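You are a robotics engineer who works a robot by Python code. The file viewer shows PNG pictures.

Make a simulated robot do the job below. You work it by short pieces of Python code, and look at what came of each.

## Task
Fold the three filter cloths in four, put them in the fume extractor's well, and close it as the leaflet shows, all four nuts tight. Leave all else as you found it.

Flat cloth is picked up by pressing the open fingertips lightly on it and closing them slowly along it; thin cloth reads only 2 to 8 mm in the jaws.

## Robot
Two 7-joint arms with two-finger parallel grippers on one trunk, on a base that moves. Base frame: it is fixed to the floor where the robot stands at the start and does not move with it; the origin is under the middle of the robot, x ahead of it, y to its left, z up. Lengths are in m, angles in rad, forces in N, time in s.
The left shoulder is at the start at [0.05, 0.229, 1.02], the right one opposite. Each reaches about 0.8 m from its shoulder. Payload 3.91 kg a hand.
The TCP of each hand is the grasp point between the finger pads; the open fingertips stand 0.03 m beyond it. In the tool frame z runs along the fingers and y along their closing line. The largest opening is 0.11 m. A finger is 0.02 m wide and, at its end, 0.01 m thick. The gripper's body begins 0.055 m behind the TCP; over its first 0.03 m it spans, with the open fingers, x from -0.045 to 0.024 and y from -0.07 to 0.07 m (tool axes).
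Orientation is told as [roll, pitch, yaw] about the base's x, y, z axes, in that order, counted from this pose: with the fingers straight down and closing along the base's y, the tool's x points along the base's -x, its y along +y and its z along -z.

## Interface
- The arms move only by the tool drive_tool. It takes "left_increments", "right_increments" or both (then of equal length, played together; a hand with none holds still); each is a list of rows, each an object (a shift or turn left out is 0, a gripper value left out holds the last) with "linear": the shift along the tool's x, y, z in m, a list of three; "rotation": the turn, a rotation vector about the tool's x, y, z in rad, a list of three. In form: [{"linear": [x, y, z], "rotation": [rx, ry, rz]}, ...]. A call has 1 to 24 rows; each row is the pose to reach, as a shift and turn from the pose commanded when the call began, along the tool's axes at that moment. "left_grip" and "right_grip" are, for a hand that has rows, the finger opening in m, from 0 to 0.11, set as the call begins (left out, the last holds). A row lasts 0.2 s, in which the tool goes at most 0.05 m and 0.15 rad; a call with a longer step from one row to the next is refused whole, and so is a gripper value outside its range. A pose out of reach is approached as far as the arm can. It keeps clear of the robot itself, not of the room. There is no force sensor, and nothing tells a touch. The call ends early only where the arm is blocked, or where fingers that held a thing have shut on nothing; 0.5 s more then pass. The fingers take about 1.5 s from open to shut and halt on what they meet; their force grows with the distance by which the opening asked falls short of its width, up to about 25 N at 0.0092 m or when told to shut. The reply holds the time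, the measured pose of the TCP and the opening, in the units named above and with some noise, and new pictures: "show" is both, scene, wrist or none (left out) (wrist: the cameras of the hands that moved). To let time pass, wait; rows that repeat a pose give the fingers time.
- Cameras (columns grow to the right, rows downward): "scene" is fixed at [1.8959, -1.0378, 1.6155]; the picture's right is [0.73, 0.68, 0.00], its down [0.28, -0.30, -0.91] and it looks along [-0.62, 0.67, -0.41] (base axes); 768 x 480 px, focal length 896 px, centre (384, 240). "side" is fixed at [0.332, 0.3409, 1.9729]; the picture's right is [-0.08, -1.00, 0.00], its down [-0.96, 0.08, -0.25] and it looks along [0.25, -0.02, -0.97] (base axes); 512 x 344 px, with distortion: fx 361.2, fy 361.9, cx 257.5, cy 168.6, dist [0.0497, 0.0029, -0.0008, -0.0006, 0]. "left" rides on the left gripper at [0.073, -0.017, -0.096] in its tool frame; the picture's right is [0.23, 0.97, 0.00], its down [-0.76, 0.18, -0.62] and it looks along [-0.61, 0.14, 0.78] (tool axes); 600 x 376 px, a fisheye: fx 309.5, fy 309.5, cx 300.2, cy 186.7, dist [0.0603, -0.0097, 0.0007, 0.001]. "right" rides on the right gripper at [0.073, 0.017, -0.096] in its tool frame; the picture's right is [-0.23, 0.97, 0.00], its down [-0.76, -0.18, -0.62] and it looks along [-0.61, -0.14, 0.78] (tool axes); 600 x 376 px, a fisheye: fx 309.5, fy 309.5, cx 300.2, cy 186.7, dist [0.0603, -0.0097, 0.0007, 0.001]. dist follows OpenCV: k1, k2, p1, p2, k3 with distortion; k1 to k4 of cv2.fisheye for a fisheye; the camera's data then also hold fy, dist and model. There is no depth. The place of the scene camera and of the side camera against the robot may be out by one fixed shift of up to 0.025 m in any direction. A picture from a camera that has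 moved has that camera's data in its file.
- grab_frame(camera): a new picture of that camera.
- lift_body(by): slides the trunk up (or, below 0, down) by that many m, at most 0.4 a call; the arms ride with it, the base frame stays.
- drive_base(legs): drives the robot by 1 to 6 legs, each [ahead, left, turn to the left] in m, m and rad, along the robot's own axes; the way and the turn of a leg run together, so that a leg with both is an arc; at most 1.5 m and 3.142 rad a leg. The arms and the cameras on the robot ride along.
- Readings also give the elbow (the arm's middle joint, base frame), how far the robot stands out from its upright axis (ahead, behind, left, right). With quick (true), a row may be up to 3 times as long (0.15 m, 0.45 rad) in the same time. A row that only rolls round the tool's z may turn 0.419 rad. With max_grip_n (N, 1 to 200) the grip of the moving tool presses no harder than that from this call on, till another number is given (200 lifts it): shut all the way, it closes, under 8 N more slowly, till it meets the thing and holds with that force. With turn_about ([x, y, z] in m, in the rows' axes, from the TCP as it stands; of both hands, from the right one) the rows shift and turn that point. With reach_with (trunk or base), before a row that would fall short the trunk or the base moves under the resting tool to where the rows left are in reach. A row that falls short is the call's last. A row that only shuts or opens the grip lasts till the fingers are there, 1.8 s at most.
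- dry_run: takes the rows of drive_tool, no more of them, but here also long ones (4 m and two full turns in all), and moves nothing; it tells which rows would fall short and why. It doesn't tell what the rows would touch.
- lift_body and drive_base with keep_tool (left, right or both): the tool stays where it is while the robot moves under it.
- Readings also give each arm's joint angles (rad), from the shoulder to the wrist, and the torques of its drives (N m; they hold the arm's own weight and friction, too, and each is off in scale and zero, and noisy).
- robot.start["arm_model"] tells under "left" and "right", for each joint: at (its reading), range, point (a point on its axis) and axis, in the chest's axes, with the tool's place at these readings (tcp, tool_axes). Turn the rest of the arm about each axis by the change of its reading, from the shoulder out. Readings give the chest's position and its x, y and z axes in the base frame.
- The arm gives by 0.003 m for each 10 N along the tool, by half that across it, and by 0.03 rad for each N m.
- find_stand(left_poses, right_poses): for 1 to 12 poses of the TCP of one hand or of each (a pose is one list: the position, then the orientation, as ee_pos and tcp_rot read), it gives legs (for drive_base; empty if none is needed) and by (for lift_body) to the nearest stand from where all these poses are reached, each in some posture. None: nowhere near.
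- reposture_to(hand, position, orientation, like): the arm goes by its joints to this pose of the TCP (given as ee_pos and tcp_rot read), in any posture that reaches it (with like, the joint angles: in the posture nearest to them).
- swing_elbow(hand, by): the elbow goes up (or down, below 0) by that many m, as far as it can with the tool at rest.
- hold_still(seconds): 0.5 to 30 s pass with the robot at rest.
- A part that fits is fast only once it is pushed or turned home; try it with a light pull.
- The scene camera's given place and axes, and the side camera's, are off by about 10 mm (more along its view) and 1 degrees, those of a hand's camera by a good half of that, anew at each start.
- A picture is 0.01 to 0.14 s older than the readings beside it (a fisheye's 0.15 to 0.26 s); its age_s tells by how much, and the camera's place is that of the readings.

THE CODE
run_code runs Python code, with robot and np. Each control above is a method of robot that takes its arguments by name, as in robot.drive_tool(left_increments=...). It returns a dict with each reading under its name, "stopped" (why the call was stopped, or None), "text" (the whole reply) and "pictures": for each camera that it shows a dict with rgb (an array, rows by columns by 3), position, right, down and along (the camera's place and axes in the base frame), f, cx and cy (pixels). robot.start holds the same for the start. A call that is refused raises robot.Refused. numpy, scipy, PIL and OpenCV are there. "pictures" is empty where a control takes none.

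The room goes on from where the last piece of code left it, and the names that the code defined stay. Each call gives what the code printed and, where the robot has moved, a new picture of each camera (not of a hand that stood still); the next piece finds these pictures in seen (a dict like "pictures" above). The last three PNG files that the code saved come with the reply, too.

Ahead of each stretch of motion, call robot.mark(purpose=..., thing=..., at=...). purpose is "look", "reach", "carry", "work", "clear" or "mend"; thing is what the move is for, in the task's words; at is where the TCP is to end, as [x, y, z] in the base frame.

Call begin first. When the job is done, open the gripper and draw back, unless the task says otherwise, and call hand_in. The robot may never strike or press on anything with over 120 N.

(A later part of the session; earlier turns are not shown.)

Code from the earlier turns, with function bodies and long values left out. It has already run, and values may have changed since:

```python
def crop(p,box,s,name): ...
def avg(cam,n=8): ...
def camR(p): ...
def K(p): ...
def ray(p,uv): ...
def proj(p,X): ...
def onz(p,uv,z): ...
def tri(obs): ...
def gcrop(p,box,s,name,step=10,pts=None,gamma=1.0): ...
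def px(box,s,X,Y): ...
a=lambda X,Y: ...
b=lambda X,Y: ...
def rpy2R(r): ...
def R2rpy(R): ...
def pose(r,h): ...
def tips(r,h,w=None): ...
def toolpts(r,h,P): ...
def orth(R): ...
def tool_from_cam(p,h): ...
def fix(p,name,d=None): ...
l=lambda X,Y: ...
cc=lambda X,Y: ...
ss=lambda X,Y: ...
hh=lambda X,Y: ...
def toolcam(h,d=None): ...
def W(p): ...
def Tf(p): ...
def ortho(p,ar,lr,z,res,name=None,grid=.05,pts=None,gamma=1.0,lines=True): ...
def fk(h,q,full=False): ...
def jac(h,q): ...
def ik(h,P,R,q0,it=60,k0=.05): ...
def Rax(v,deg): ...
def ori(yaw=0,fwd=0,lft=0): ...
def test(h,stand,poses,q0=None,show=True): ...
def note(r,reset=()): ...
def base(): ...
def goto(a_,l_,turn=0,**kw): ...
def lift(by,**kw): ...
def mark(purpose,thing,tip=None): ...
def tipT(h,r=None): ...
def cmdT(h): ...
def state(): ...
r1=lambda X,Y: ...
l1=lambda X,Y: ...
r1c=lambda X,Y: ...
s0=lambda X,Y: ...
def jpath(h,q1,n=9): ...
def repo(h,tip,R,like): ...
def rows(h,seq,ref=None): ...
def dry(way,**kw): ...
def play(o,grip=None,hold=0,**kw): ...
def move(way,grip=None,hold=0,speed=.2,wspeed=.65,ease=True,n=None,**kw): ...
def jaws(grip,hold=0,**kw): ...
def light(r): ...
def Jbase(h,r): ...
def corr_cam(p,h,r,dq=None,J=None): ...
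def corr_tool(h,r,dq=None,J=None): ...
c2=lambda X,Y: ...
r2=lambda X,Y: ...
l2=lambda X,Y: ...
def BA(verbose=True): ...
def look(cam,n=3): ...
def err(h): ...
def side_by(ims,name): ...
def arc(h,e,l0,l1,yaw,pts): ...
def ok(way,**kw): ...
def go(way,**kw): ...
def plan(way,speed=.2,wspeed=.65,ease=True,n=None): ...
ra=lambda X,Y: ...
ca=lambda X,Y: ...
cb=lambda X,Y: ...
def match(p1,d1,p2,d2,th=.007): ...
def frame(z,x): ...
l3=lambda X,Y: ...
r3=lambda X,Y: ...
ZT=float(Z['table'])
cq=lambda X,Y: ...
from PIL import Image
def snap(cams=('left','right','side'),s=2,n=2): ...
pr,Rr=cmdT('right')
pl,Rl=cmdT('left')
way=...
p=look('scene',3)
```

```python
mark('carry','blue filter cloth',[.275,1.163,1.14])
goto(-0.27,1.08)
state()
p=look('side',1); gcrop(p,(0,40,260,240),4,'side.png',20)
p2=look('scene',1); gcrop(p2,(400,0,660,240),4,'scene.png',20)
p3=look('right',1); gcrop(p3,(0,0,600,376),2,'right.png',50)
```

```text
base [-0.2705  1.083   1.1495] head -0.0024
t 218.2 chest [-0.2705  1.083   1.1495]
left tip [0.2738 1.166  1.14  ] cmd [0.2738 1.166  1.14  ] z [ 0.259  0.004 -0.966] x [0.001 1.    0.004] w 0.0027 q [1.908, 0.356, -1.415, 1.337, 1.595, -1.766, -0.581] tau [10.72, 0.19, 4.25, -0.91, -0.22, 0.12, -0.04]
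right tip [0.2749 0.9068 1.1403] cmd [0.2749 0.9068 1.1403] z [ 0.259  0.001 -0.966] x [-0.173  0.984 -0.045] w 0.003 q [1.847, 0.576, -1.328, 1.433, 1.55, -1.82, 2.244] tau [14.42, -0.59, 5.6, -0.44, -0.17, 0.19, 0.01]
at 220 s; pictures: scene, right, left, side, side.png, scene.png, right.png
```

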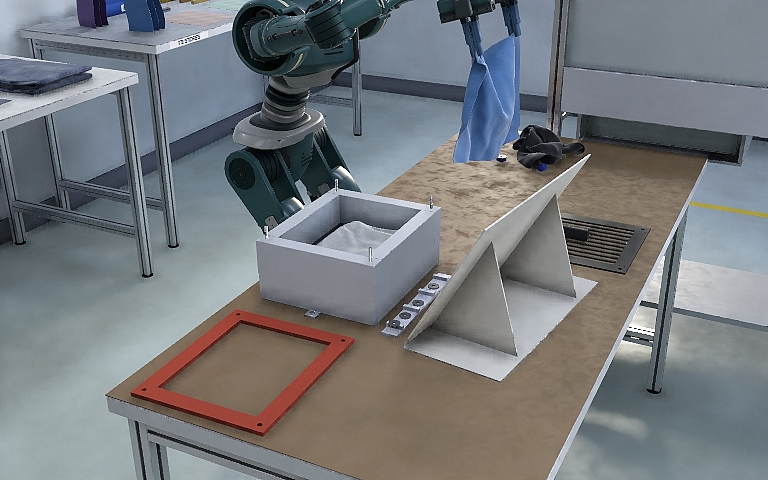

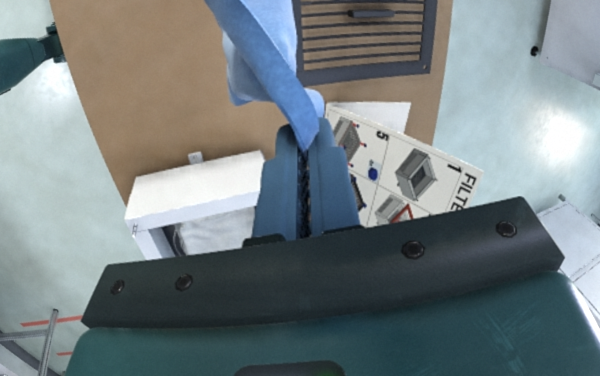

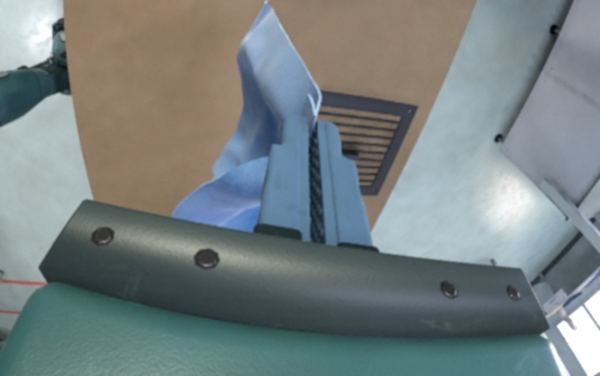

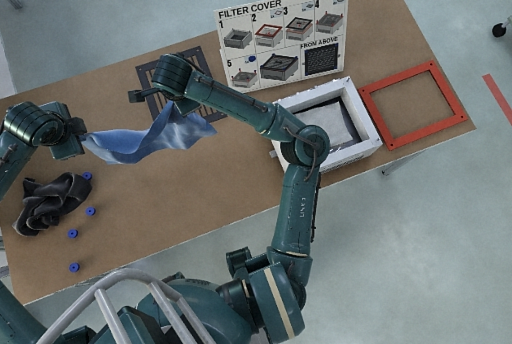

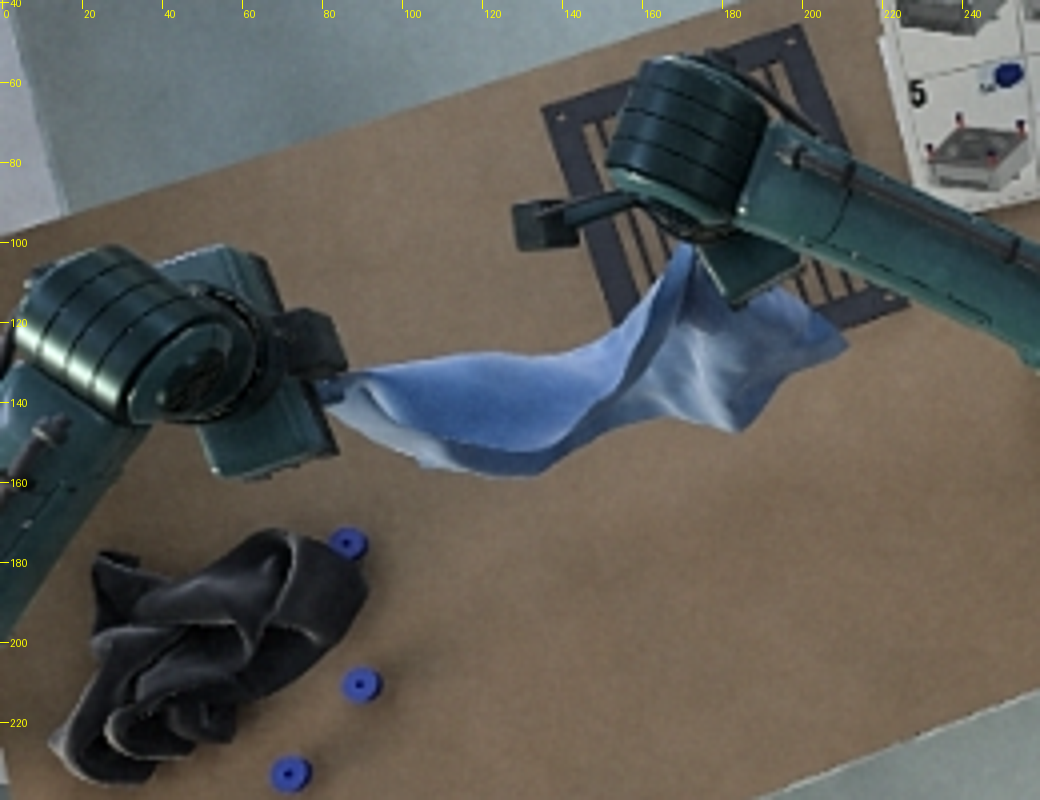

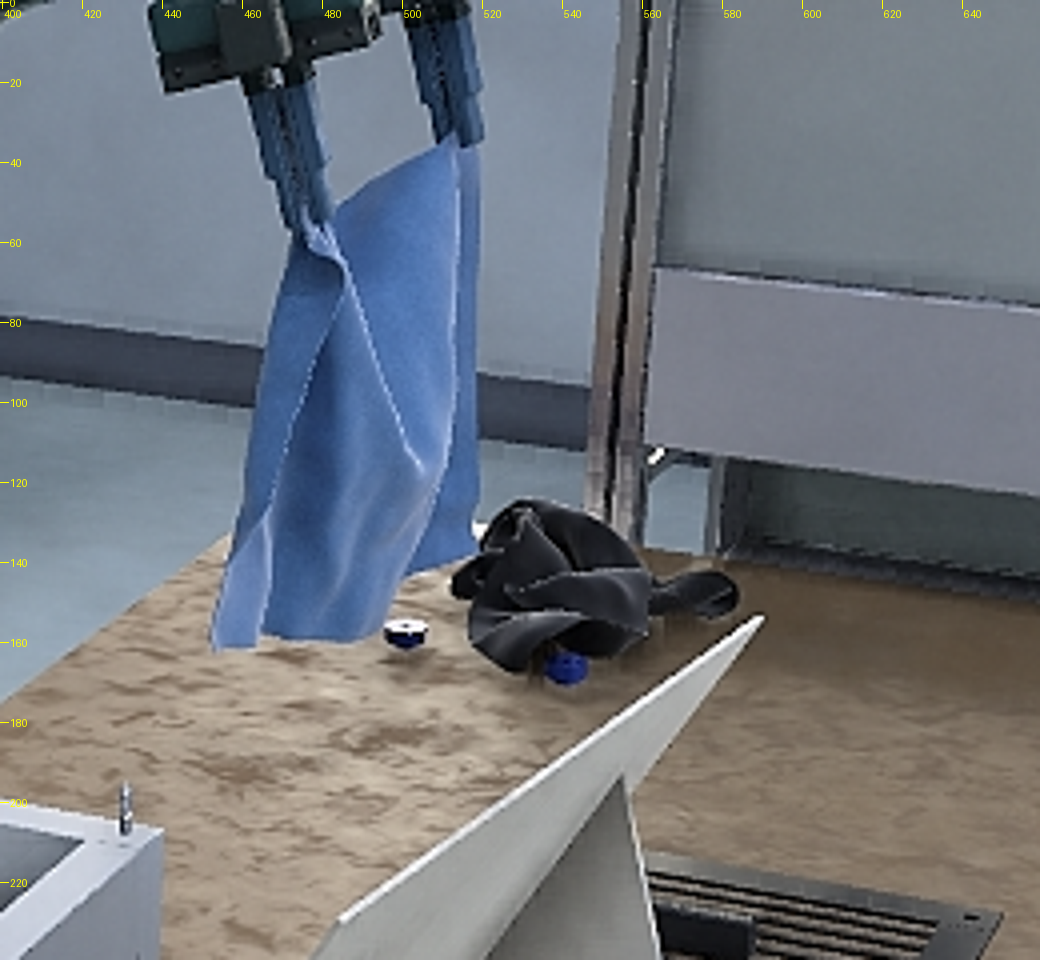

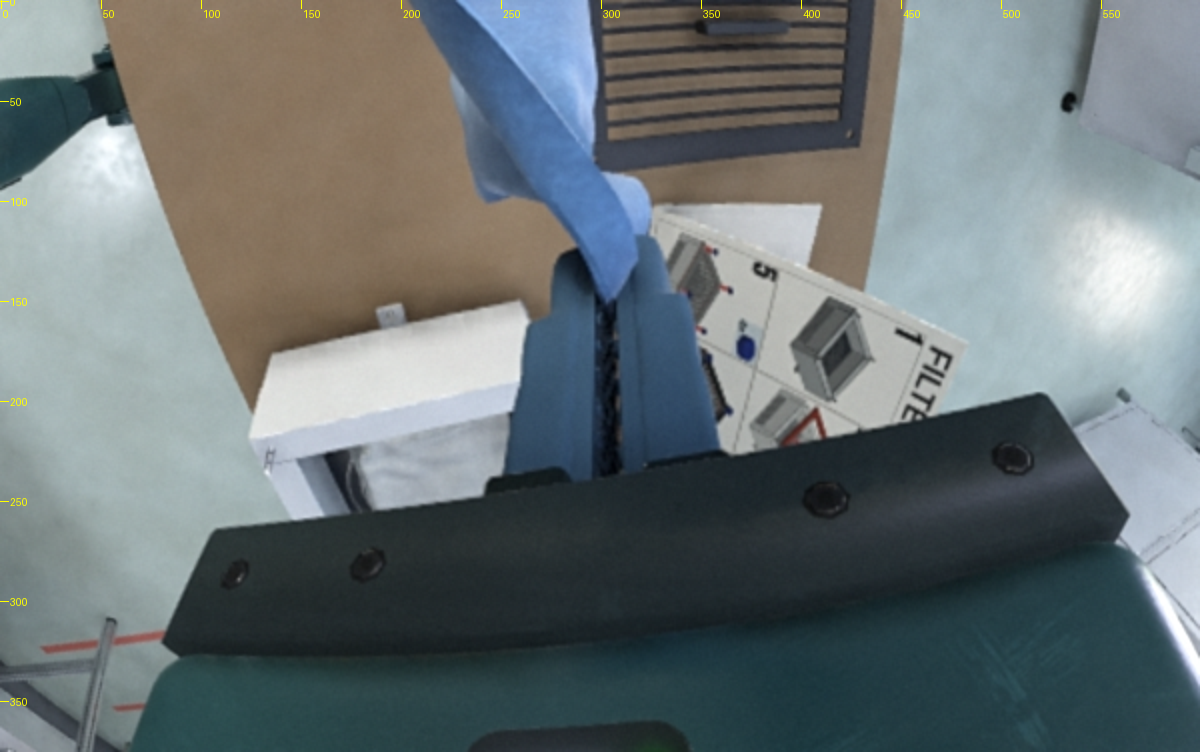

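```python
pL=look('left',1)
```

```text
(obs)
at 222 s; pictures: none, as the robot has not moved
```

```python
X,e=tri([(p2,(518,138)),(pL,(267,3))]); print(Tf(X),e, proj(p,X))
for s_ in [(211,125),(184,147)]:
    for u in [(453,162),(492,159)]:
        X,e=tri([(p2,u),(p,s_)]); print(s_,u,Tf(X),e, proj(p3,X))
```

```text
[0.2889 1.1908 0.8783] [0.001, 0.001] [110.812  163.6603]
(211, 125) (453, 162) [0.2634 0.8563 0.9248] [0.0149, 0.0149] [243.106   94.0119]
(211, 125) (492, 159) [0.3061 0.8737 0.9183] [0.0262, 0.0262] [276.2738  72.3401]
(184, 147) (453, 162) [0.2323 0.9535 0.8914] [0.0226, 0.0226] [201.5861  12.011 ]
(184, 147) (492, 159) [0.2768 0.9744 0.8831] [0.0206, 0.0206] [237.4052 -12.0441]
at 222 s; pictures: none, as the robot has not moved
```

```python
way={'left':[([.17,1.215,1.10],ori(-90,10))],'right':[([.17,0.915,1.10],ori(-85,10))]}
mark('carry','blue filter cloth',[.17,1.215,1.10])
go(way,speed=.12)
state()
p=look('side',1); gcrop(p,(0,80,260,280),4,'side.png',20)
p2=look('scene',1); gcrop(p2,(380,0,640,240),4,'scene.png',20)
```

```text
t 224.2 chest [-0.2705  1.0828  1.1495]
left tip [0.1699 1.2153 1.1   ] cmd [0.17  1.215 1.1  ] z [ 0.175  0.001 -0.985] x [0.004 1.    0.002] w 0.0027 q [1.841, 0.646, -1.358, 1.843, 1.719, -1.81, -0.347] tau [9.24, -1.9, 4.07, -1.39, -0.09, -0.1, -0.03]
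right tip [0.1703 0.9142 1.1   ] cmd [0.17  0.915 1.1  ] z [ 0.175  0.001 -0.985] x [-0.085  0.996 -0.014] w 0.003 q [1.908, 0.752, -1.438, 1.868, 1.759, -1.765, 2.621] tau [11.48, -0.94, 5.97, -1.71, -0.05, 0.01, -0.05]
at 225 s; pictures: scene, right, left, side, side.png, scene.png
```

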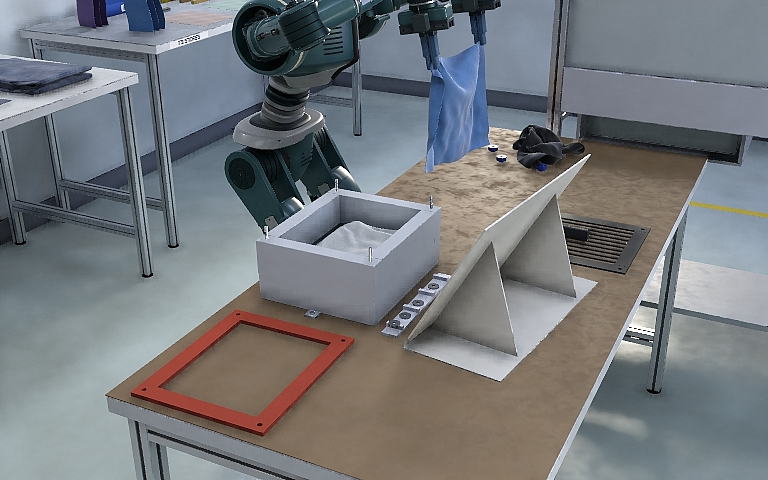

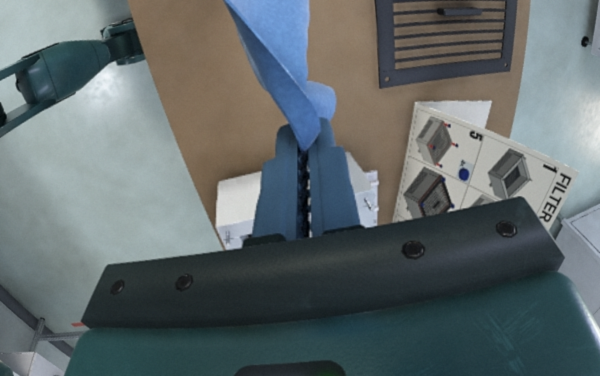

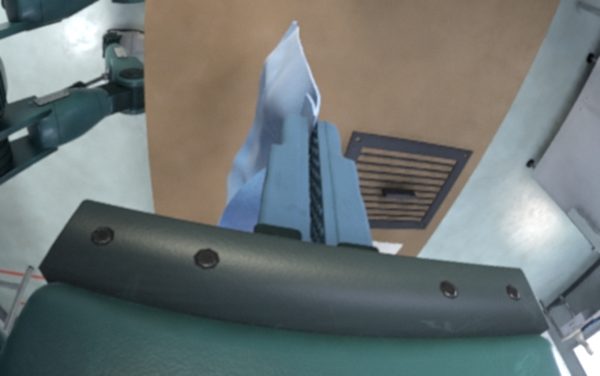

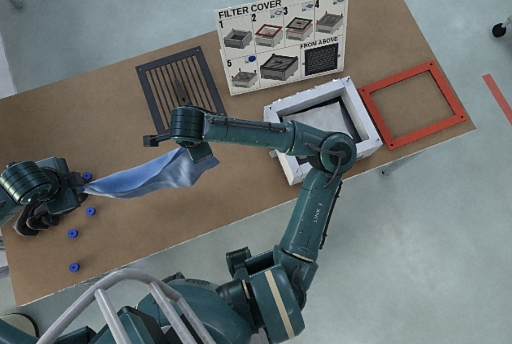

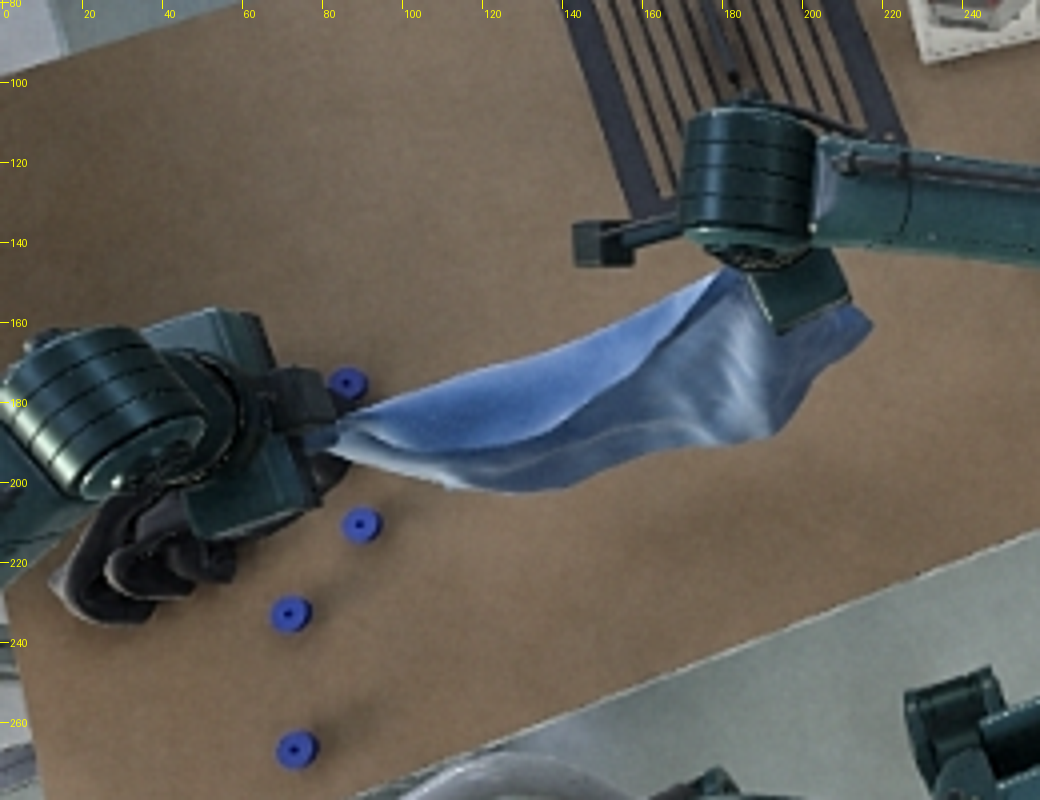

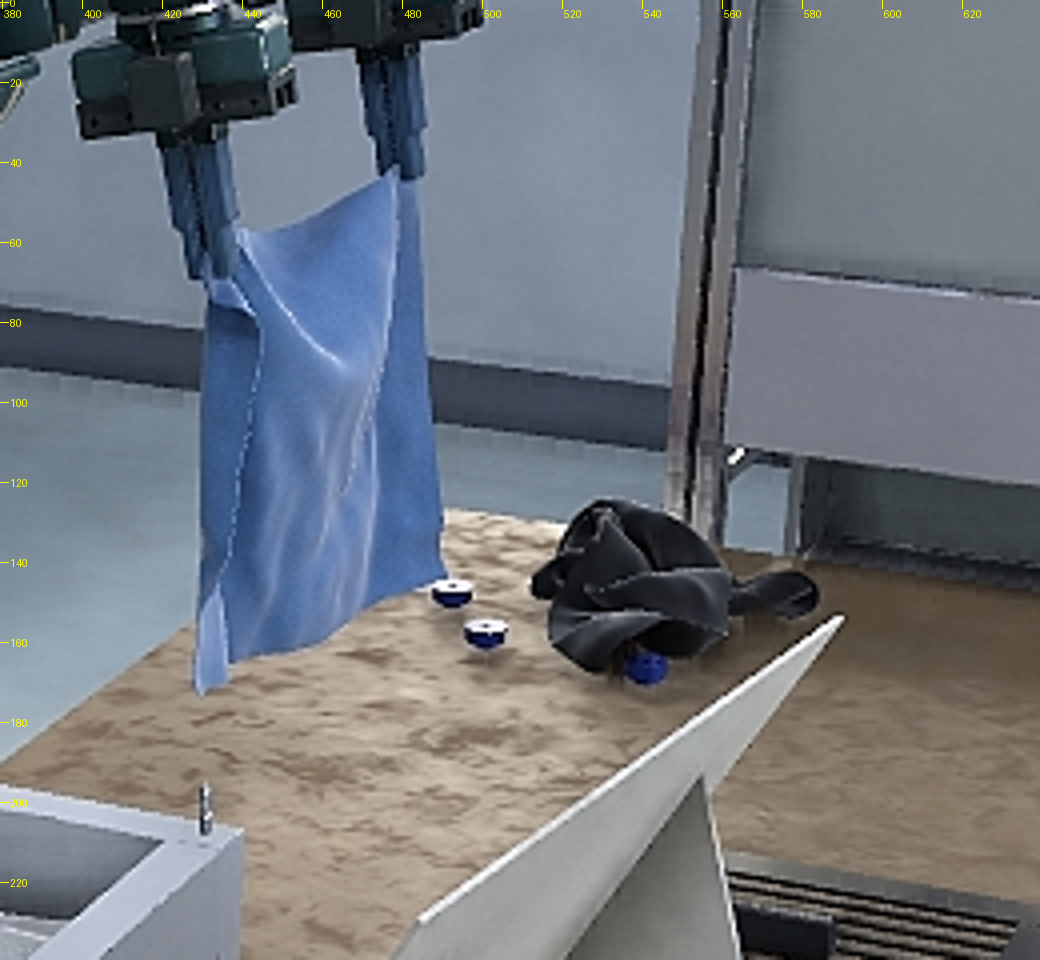

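```python
way={'left':[([.06,1.224,1.04],ori(-90,0))],'right':[([.06,0.906,1.04],ori(-85,0))]}
mark('work','blue filter cloth',[.06,1.224,1.04])
go(way,speed=.10)
state()
p=look('side',1); gcrop(p,(0,100,260,300),4,'side.png',20)
p2=look('scene',1); gcrop(p2,(340,20,600,260),4,'scene.png',20)
```

```text
t 227.3 chest [-0.2707  1.083   1.1486]
left tip [0.0599 1.2239 1.0392] cmd [0.06  1.224 1.04 ] z [-0.002 -0.    -1.   ] x [-0.002  1.     0.   ] w 0.0027 q [1.756, 0.771, -1.361, 2.194, 1.881, -1.763, -0.101] tau [7.82, -0.6, 3.98, -1.29, 0.08, 0.03, -0.08]
right tip [0.0593 0.9053 1.0397] cmd [0.06  0.906 1.04 ] z [ 0.    -0.002 -1.   ] x [-0.09   0.996 -0.002] w 0.003 q [1.822, 0.906, -1.429, 2.224, 1.904, -1.742, 2.836] tau [9.47, -0.88, 4.92, -1.92, 0.03, 0.01, -0.07]
at 228 s; pictures: scene, right, left, side, side.png, scene.png
```

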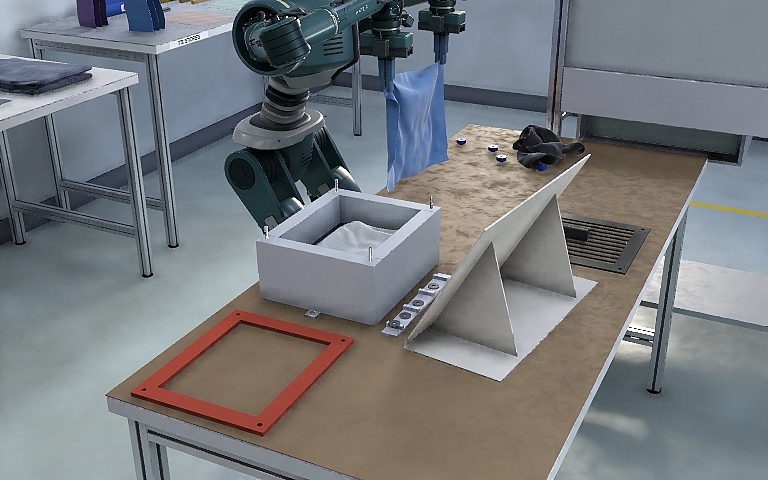

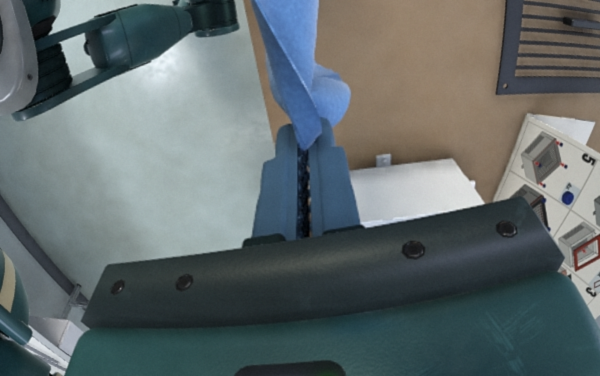

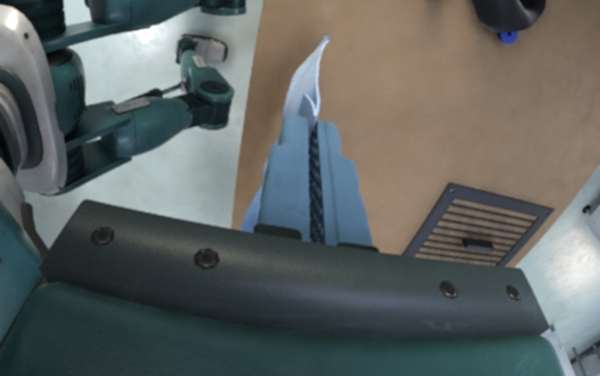

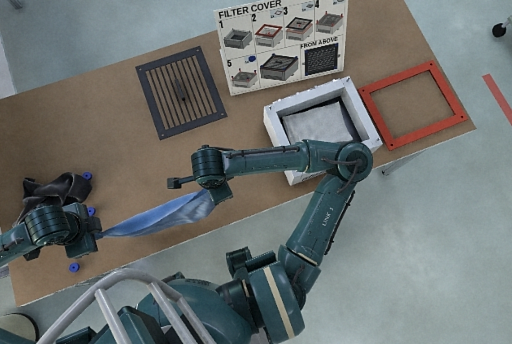

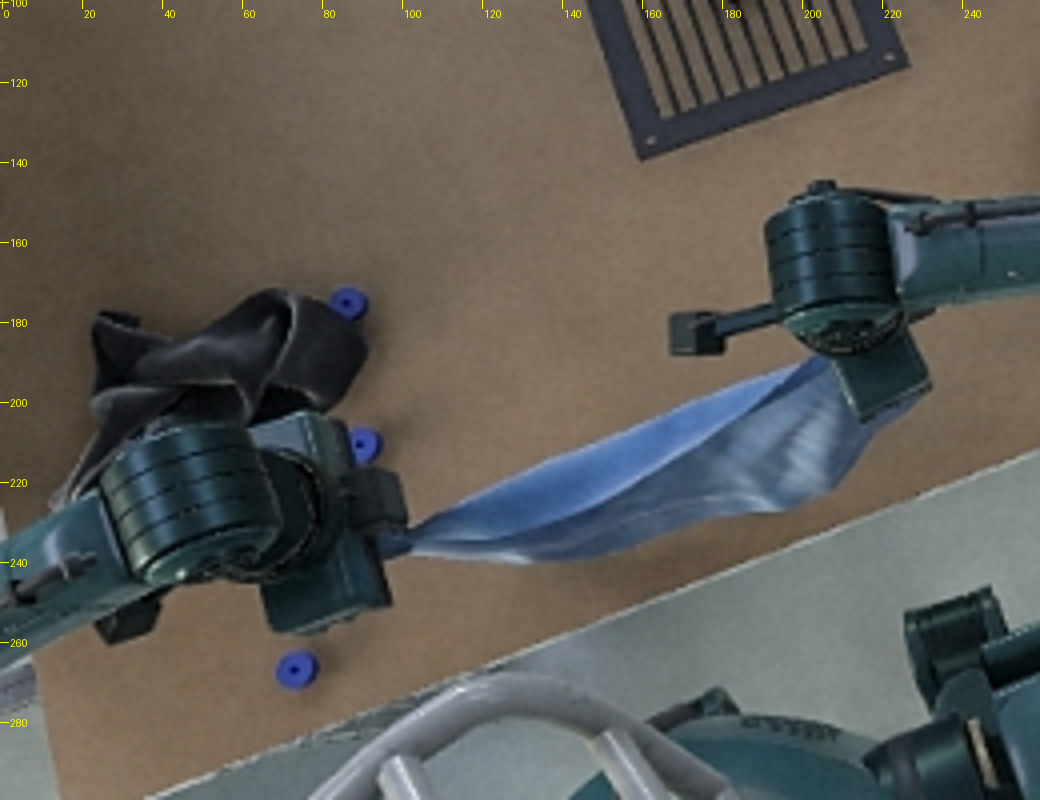

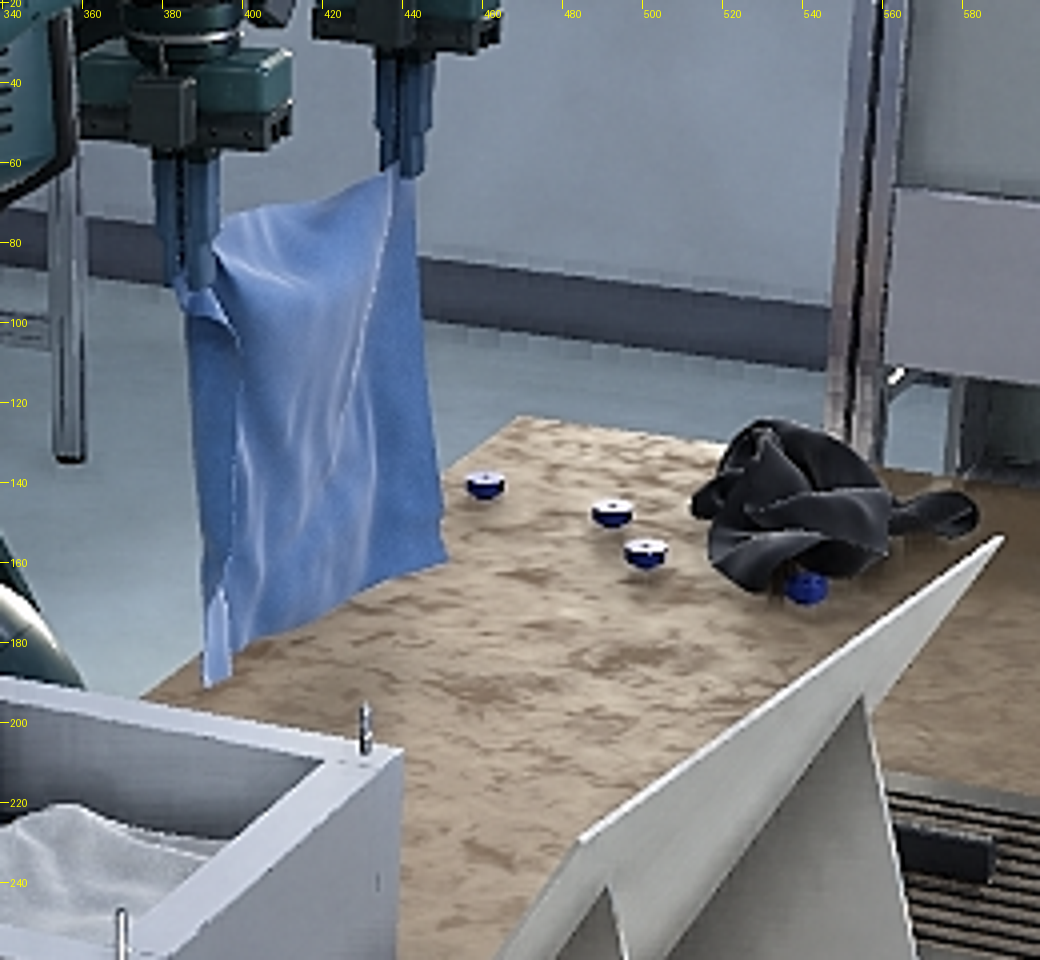

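```python
path=[(.068,1.02),(.115,.988),(.215,.893),(.295,.812),(.335,.774)]
way={'left':[([a_,1.227,z_],ori(-90,0)) for a_,z_ in path],'right':[([a_,0.902,z_],ori(-85,0)) for a_,z_ in path]}
mark('work','blue filter cloth',[.335,1.227,.774])
go(way,speed=.12)
state()
p=look('side',2); ortho(p,(-.02,.45),(.8,1.35),ZT,.0006,'side.png',lines=False)
P=snap(('left','right'))
```

```text
t 232.3 chest [-0.2707  1.083   1.1481]
left tip [0.3346 1.2267 0.7737] cmd [0.335 1.227 0.774] z [-0.005  0.002 -1.   ] x [-0.002  1.     0.002] w 0.0027 q [1.307, 0.22, -1.59, 0.742, 1.45, -1.335, -1.028] tau [13.11, 0.03, 2.75, 0.34, -0.12, 0.06, -0.02]
right tip [0.3347 0.9024 0.7733] cmd [0.335 0.902 0.774] z [-0.002  0.004 -1.   ] x [-0.087  0.996  0.004] w 0.003 q [1.326, 0.297, -1.644, 0.778, 1.511, -1.306, 1.981] tau [17.23, 1.06, 3.84, 0.68, -0.09, 0.12, 0.02]
at 232 s; pictures: scene, right, left, side, side.png, left.png, right.png
```

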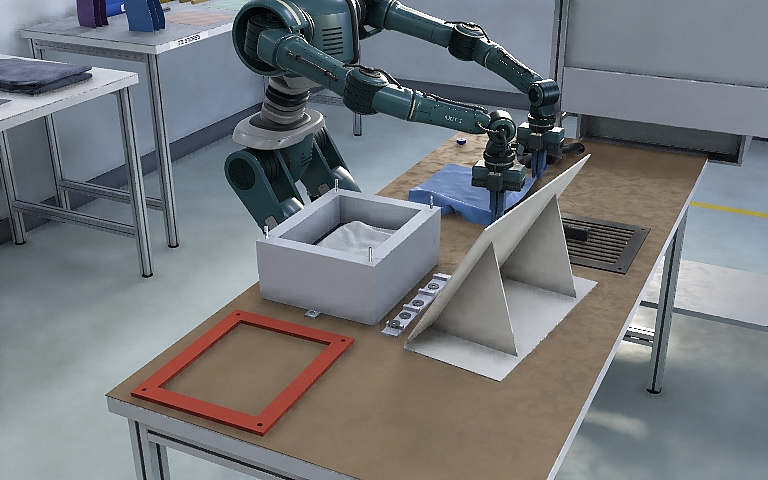

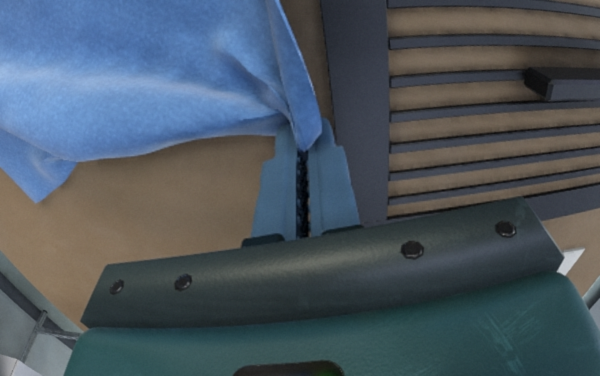

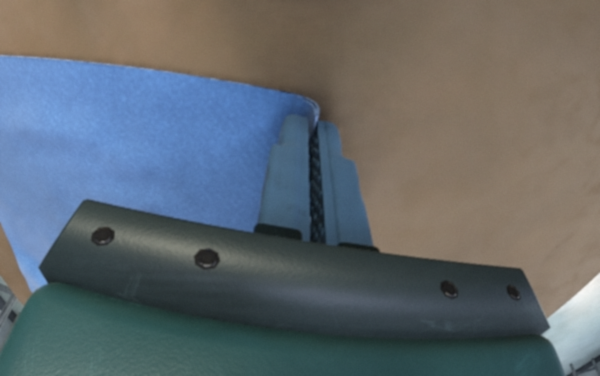

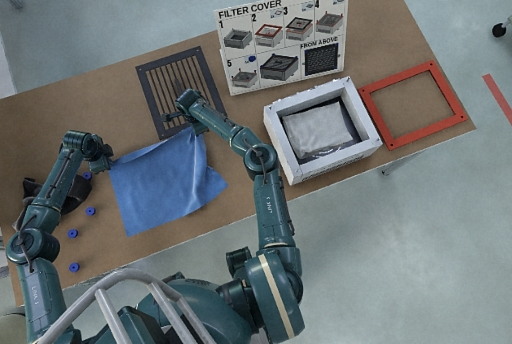

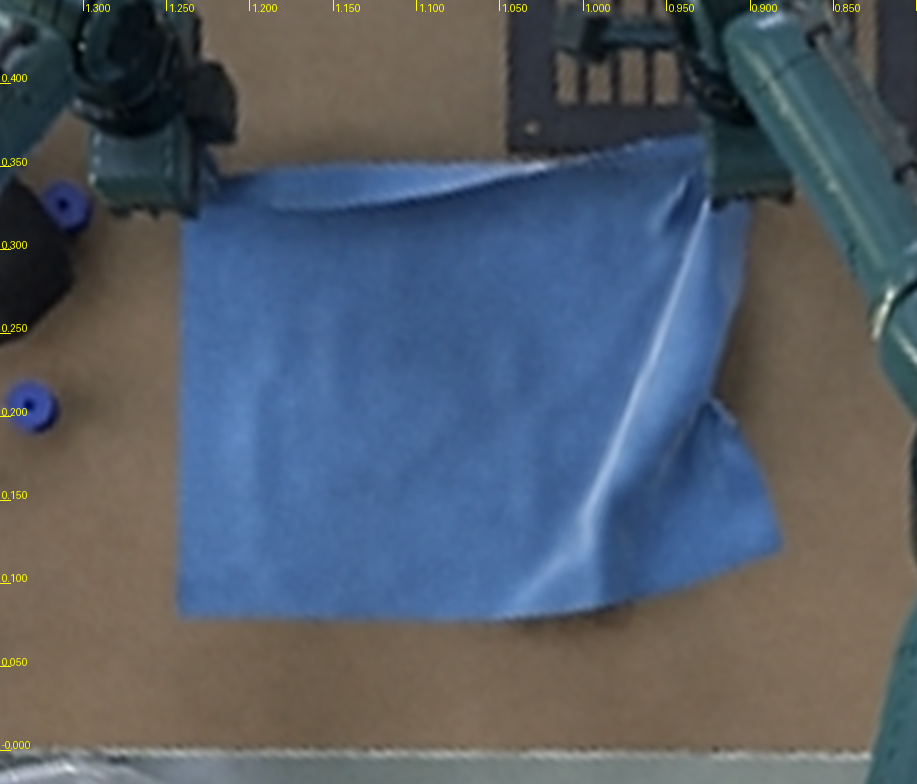

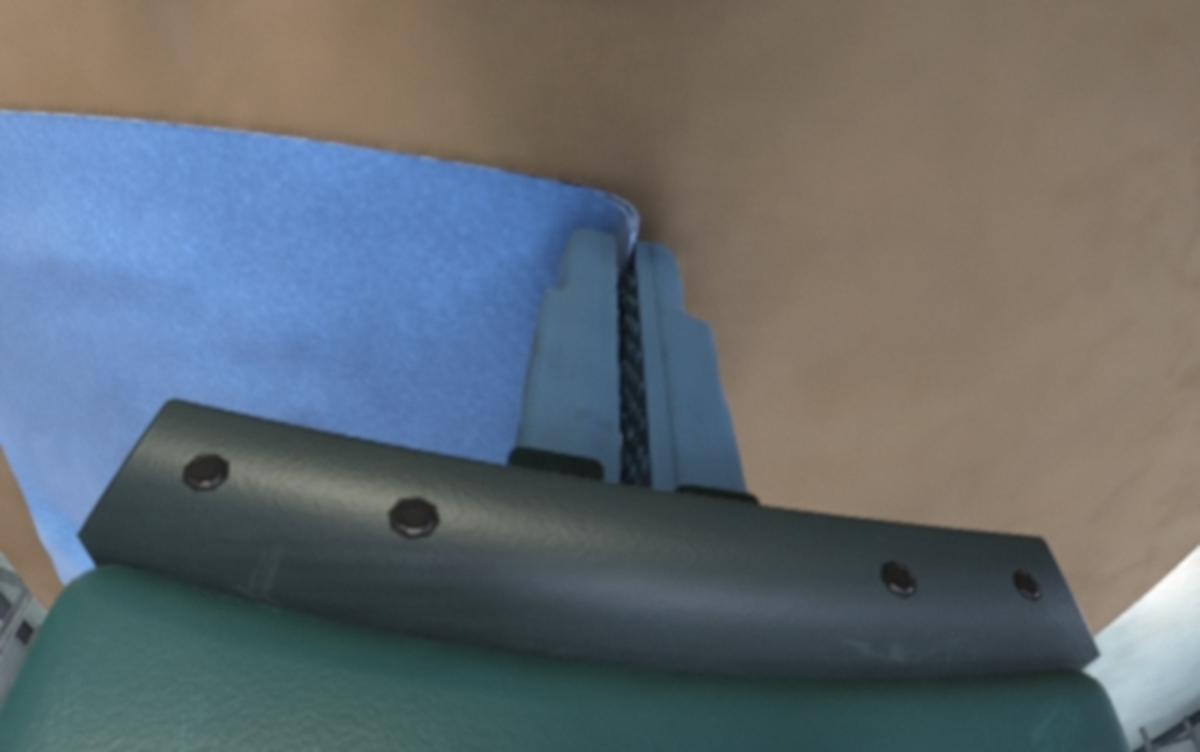

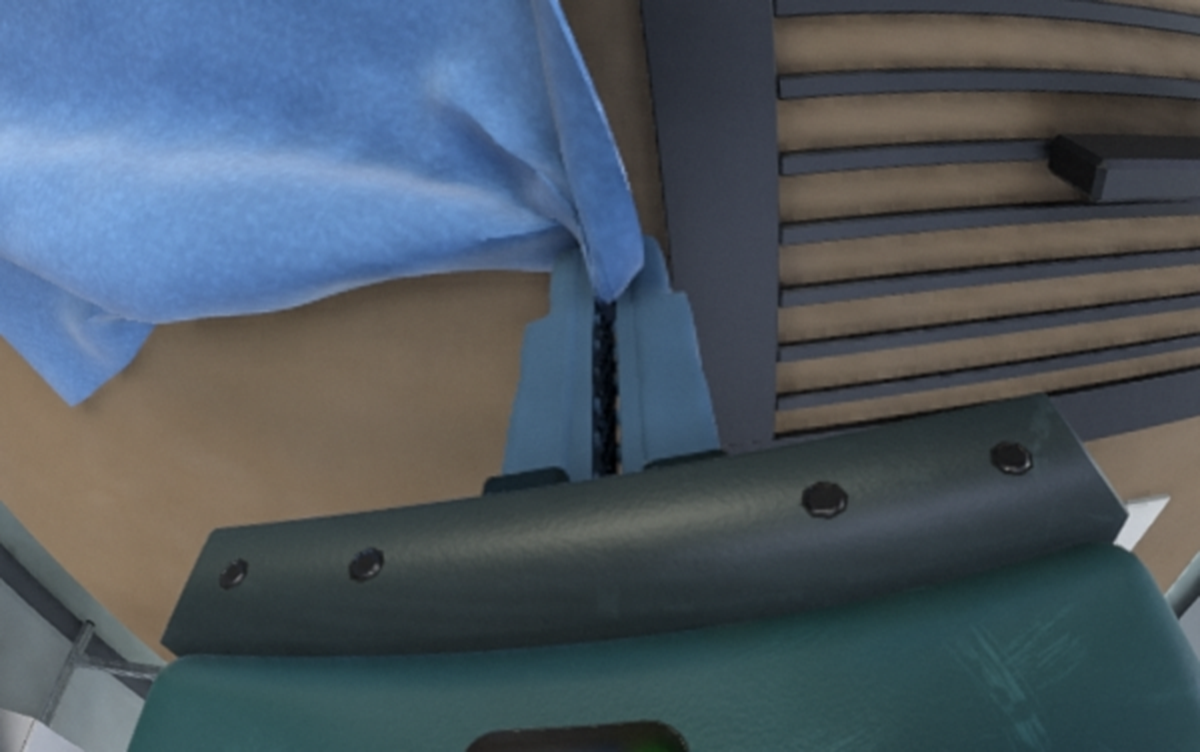

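```python
mark('clear','blue filter cloth',[.36,1.235,.84])
jaws({'left':.03,'right':.035})
way={'left':[([.362,1.229,.776],ori(-90,0)),([.365,1.235,.84],ori(-90,0))],'right':[([.36,.895,.778],ori(-85,0)),([.36,.87,.85],ori(-65,0))]}
go(way,speed=.1)
state()
p=look('side',3); ortho(p,(-.02,.45),(.8,1.35),ZT,.0006,'side.png',lines=False)
P=snap(('left','right'))
```

```text
t 235.3 chest [-0.2707  1.083   1.1491]
left tip [0.3648 1.2351 0.8398] cmd [0.365 1.235 0.84 ] z [-0.004  0.002 -1.   ] x [-0.002  1.     0.002] w 0.0297 q [1.407, 0.145, -1.522, 0.553, 1.464, -1.449, -1.155] tau [13.53, -0.98, 2.46, 0.15, 0.0, -0.16, -0.1]
right tip [0.3592 0.87   0.8503] cmd [0.36 0.87 0.85] z [ 0.001  0.    -1.   ] x [-0.425  0.905  0.   ] w 0.0348 q [1.452, 0.321, -1.618, 0.712, 1.56, -1.428, 1.525] tau [17.6, -0.04, 3.89, 0.13, 0.04, -0.01, 0.0]
at 235 s; pictures: scene, right, left, side, side.png, left.png, right.png
```

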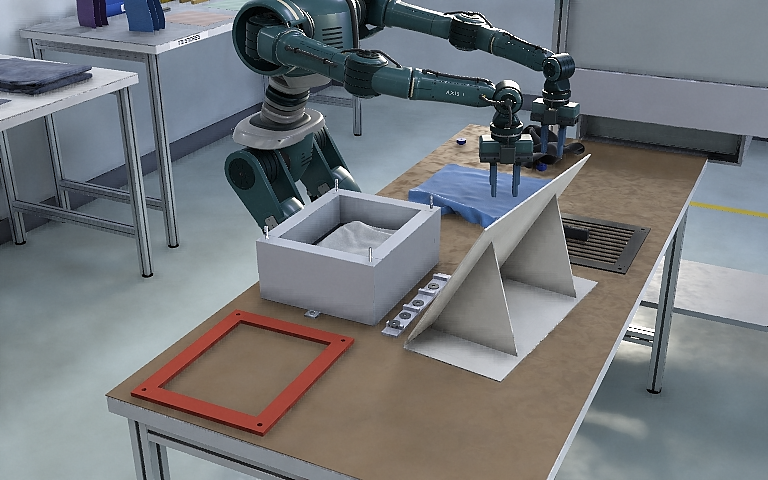

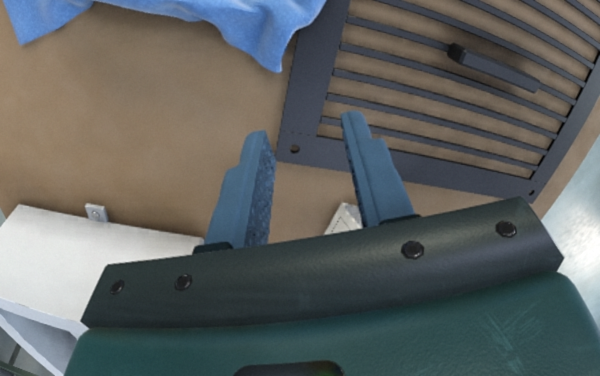

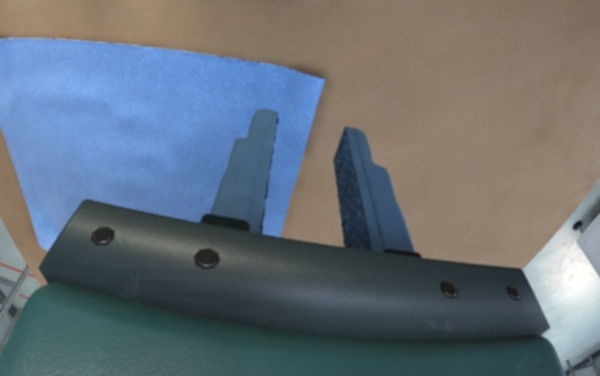

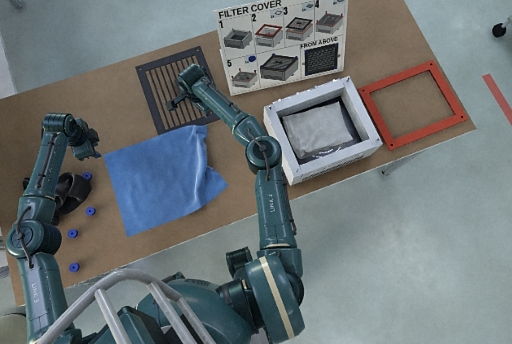

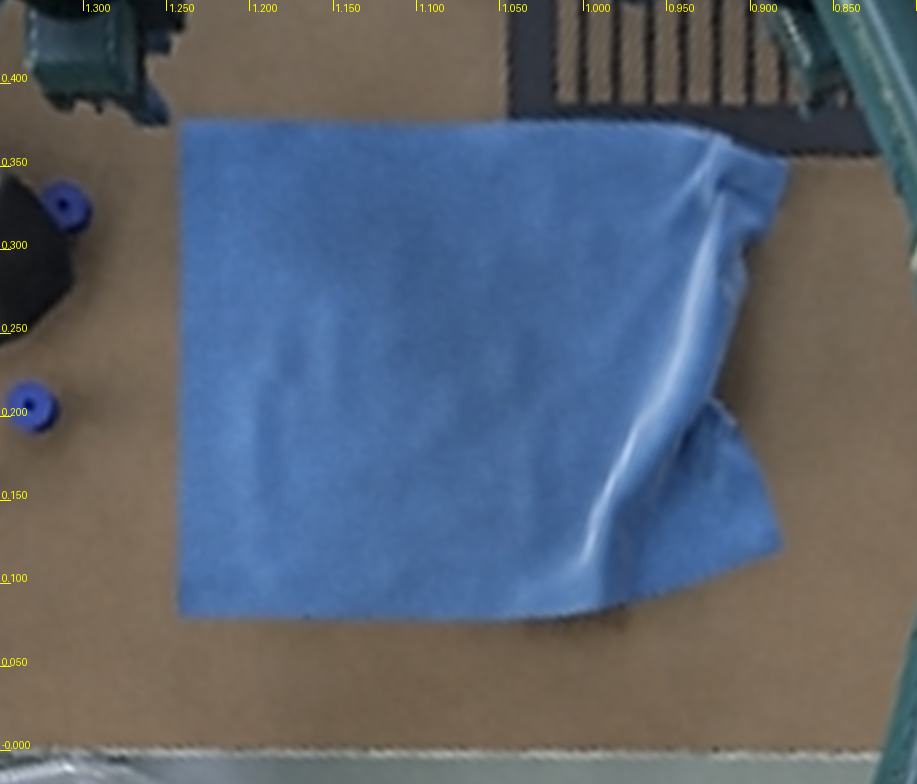

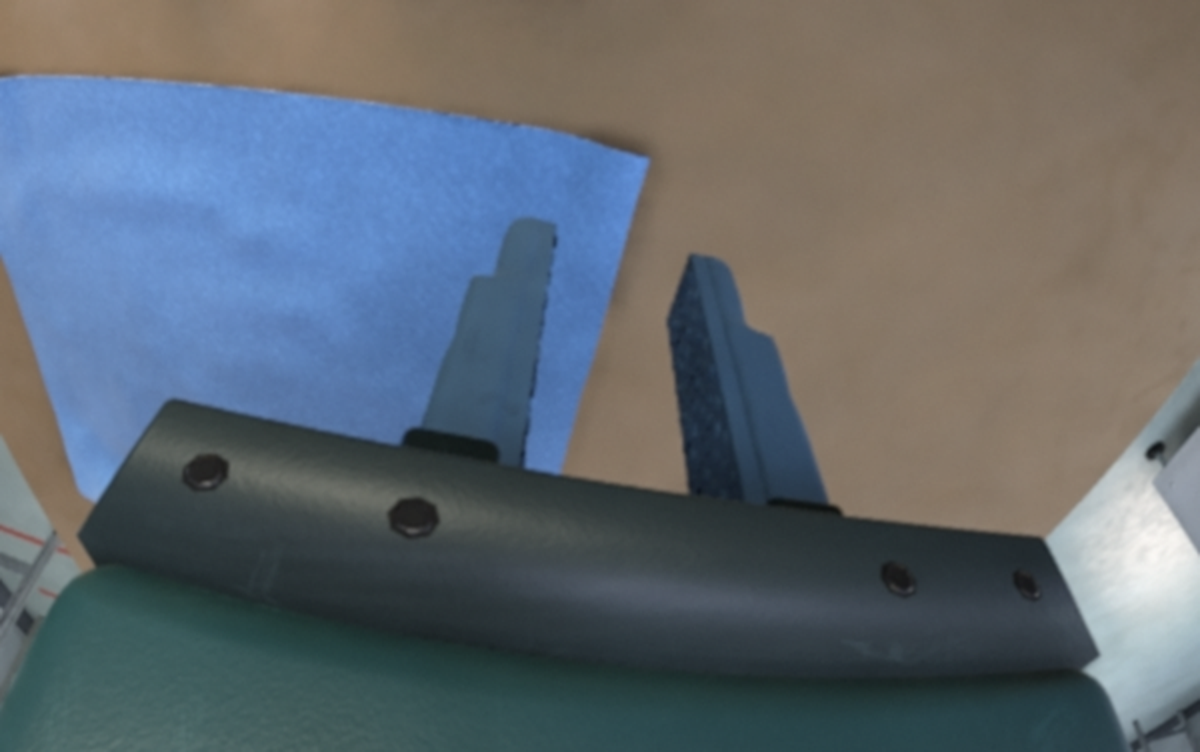

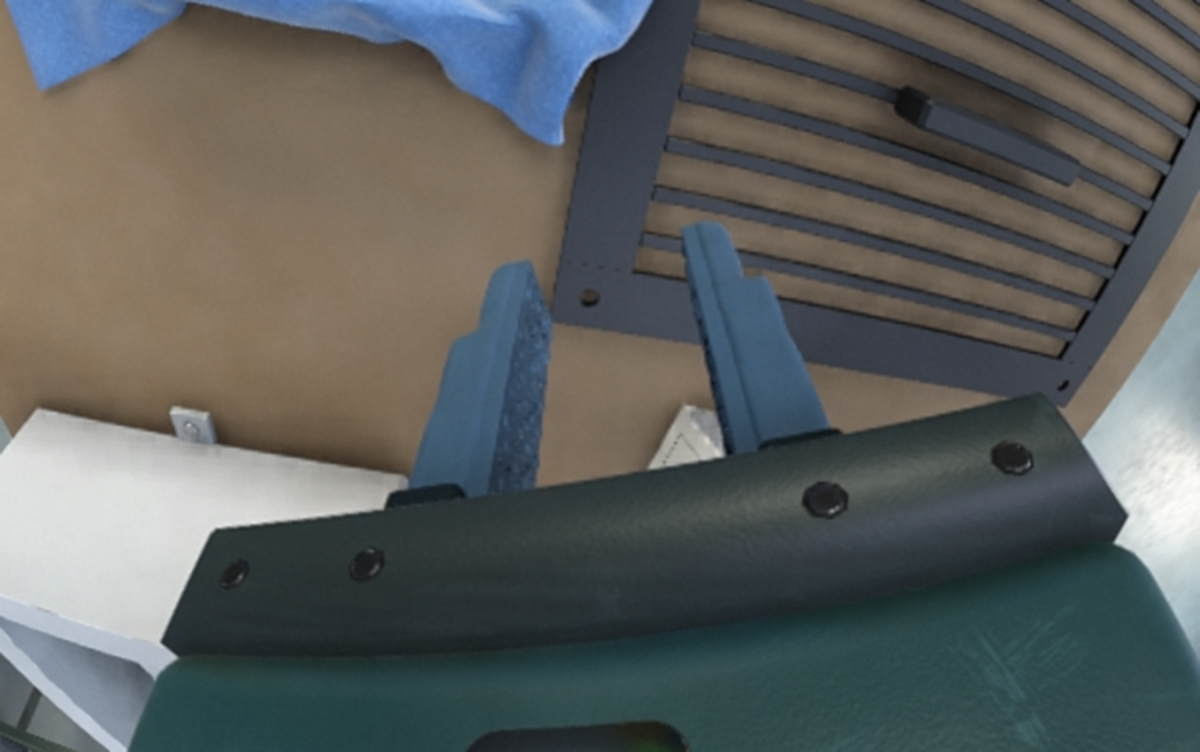

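```python
print([j['range'] for j in robot.start['arm_model']['right']['joints']] if 'joints' in robot.start['arm_model']['right'] else robot.start['arm_model']['right'].keys())
mark('reach','blue filter cloth',[.163,.913,.79])
way={'left':[([.29,1.23,.83],ori(-90,0)),([.2285,1.226,.79],ori(-90,0))],'right':[([.25,.89,.84],ori(-70,0)),([.163,.913,.80],ori(-70,0))]}
go(way,grip={'left':.045,'right':.04},speed=.18)
state(); print(err('left'),err('right'))
P=snap(('left','right'))
ortho(P['right'],(.05,.35),(.82,1.02),ZT+.002,.0004,'o.png',grid=.02,lines=False)
```

```text
dict_keys(['at', 'range', 'point', 'axis', 'slides', 'tcp', 'tool_axes'])
t 237.0 chest [-0.2708  1.0832  1.1494]
left tip [0.2283 1.2261 0.7904] cmd [0.2285 1.226  0.79  ] z [-0.     0.004 -1.   ] x [-0.001  1.     0.004] w 0.0447 q [1.332, 0.543, -1.662, 1.482, 1.379, -1.344, -0.597] tau [10.23, -0.03, 4.7, 0.27, 0.06, -0.12, -0.05]
right tip [0.1622 0.9128 0.8005] cmd [0.163 0.913 0.8  ] z [ 0.001 -0.002 -1.   ] x [-0.343  0.939 -0.002] w 0.0399 q [1.382, 0.73, -1.745, 1.808, 1.356, -1.318, 2.337] tau [12.3, 0.94, 6.09, 1.07, 0.09, -0.06, -0.05]
[-0.0017 -0.0018 -0.0019] [0.0051 0.0022 0.004 ]
at 237 s; pictures: scene, right, left, side, left.png, right.png, o.png
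```

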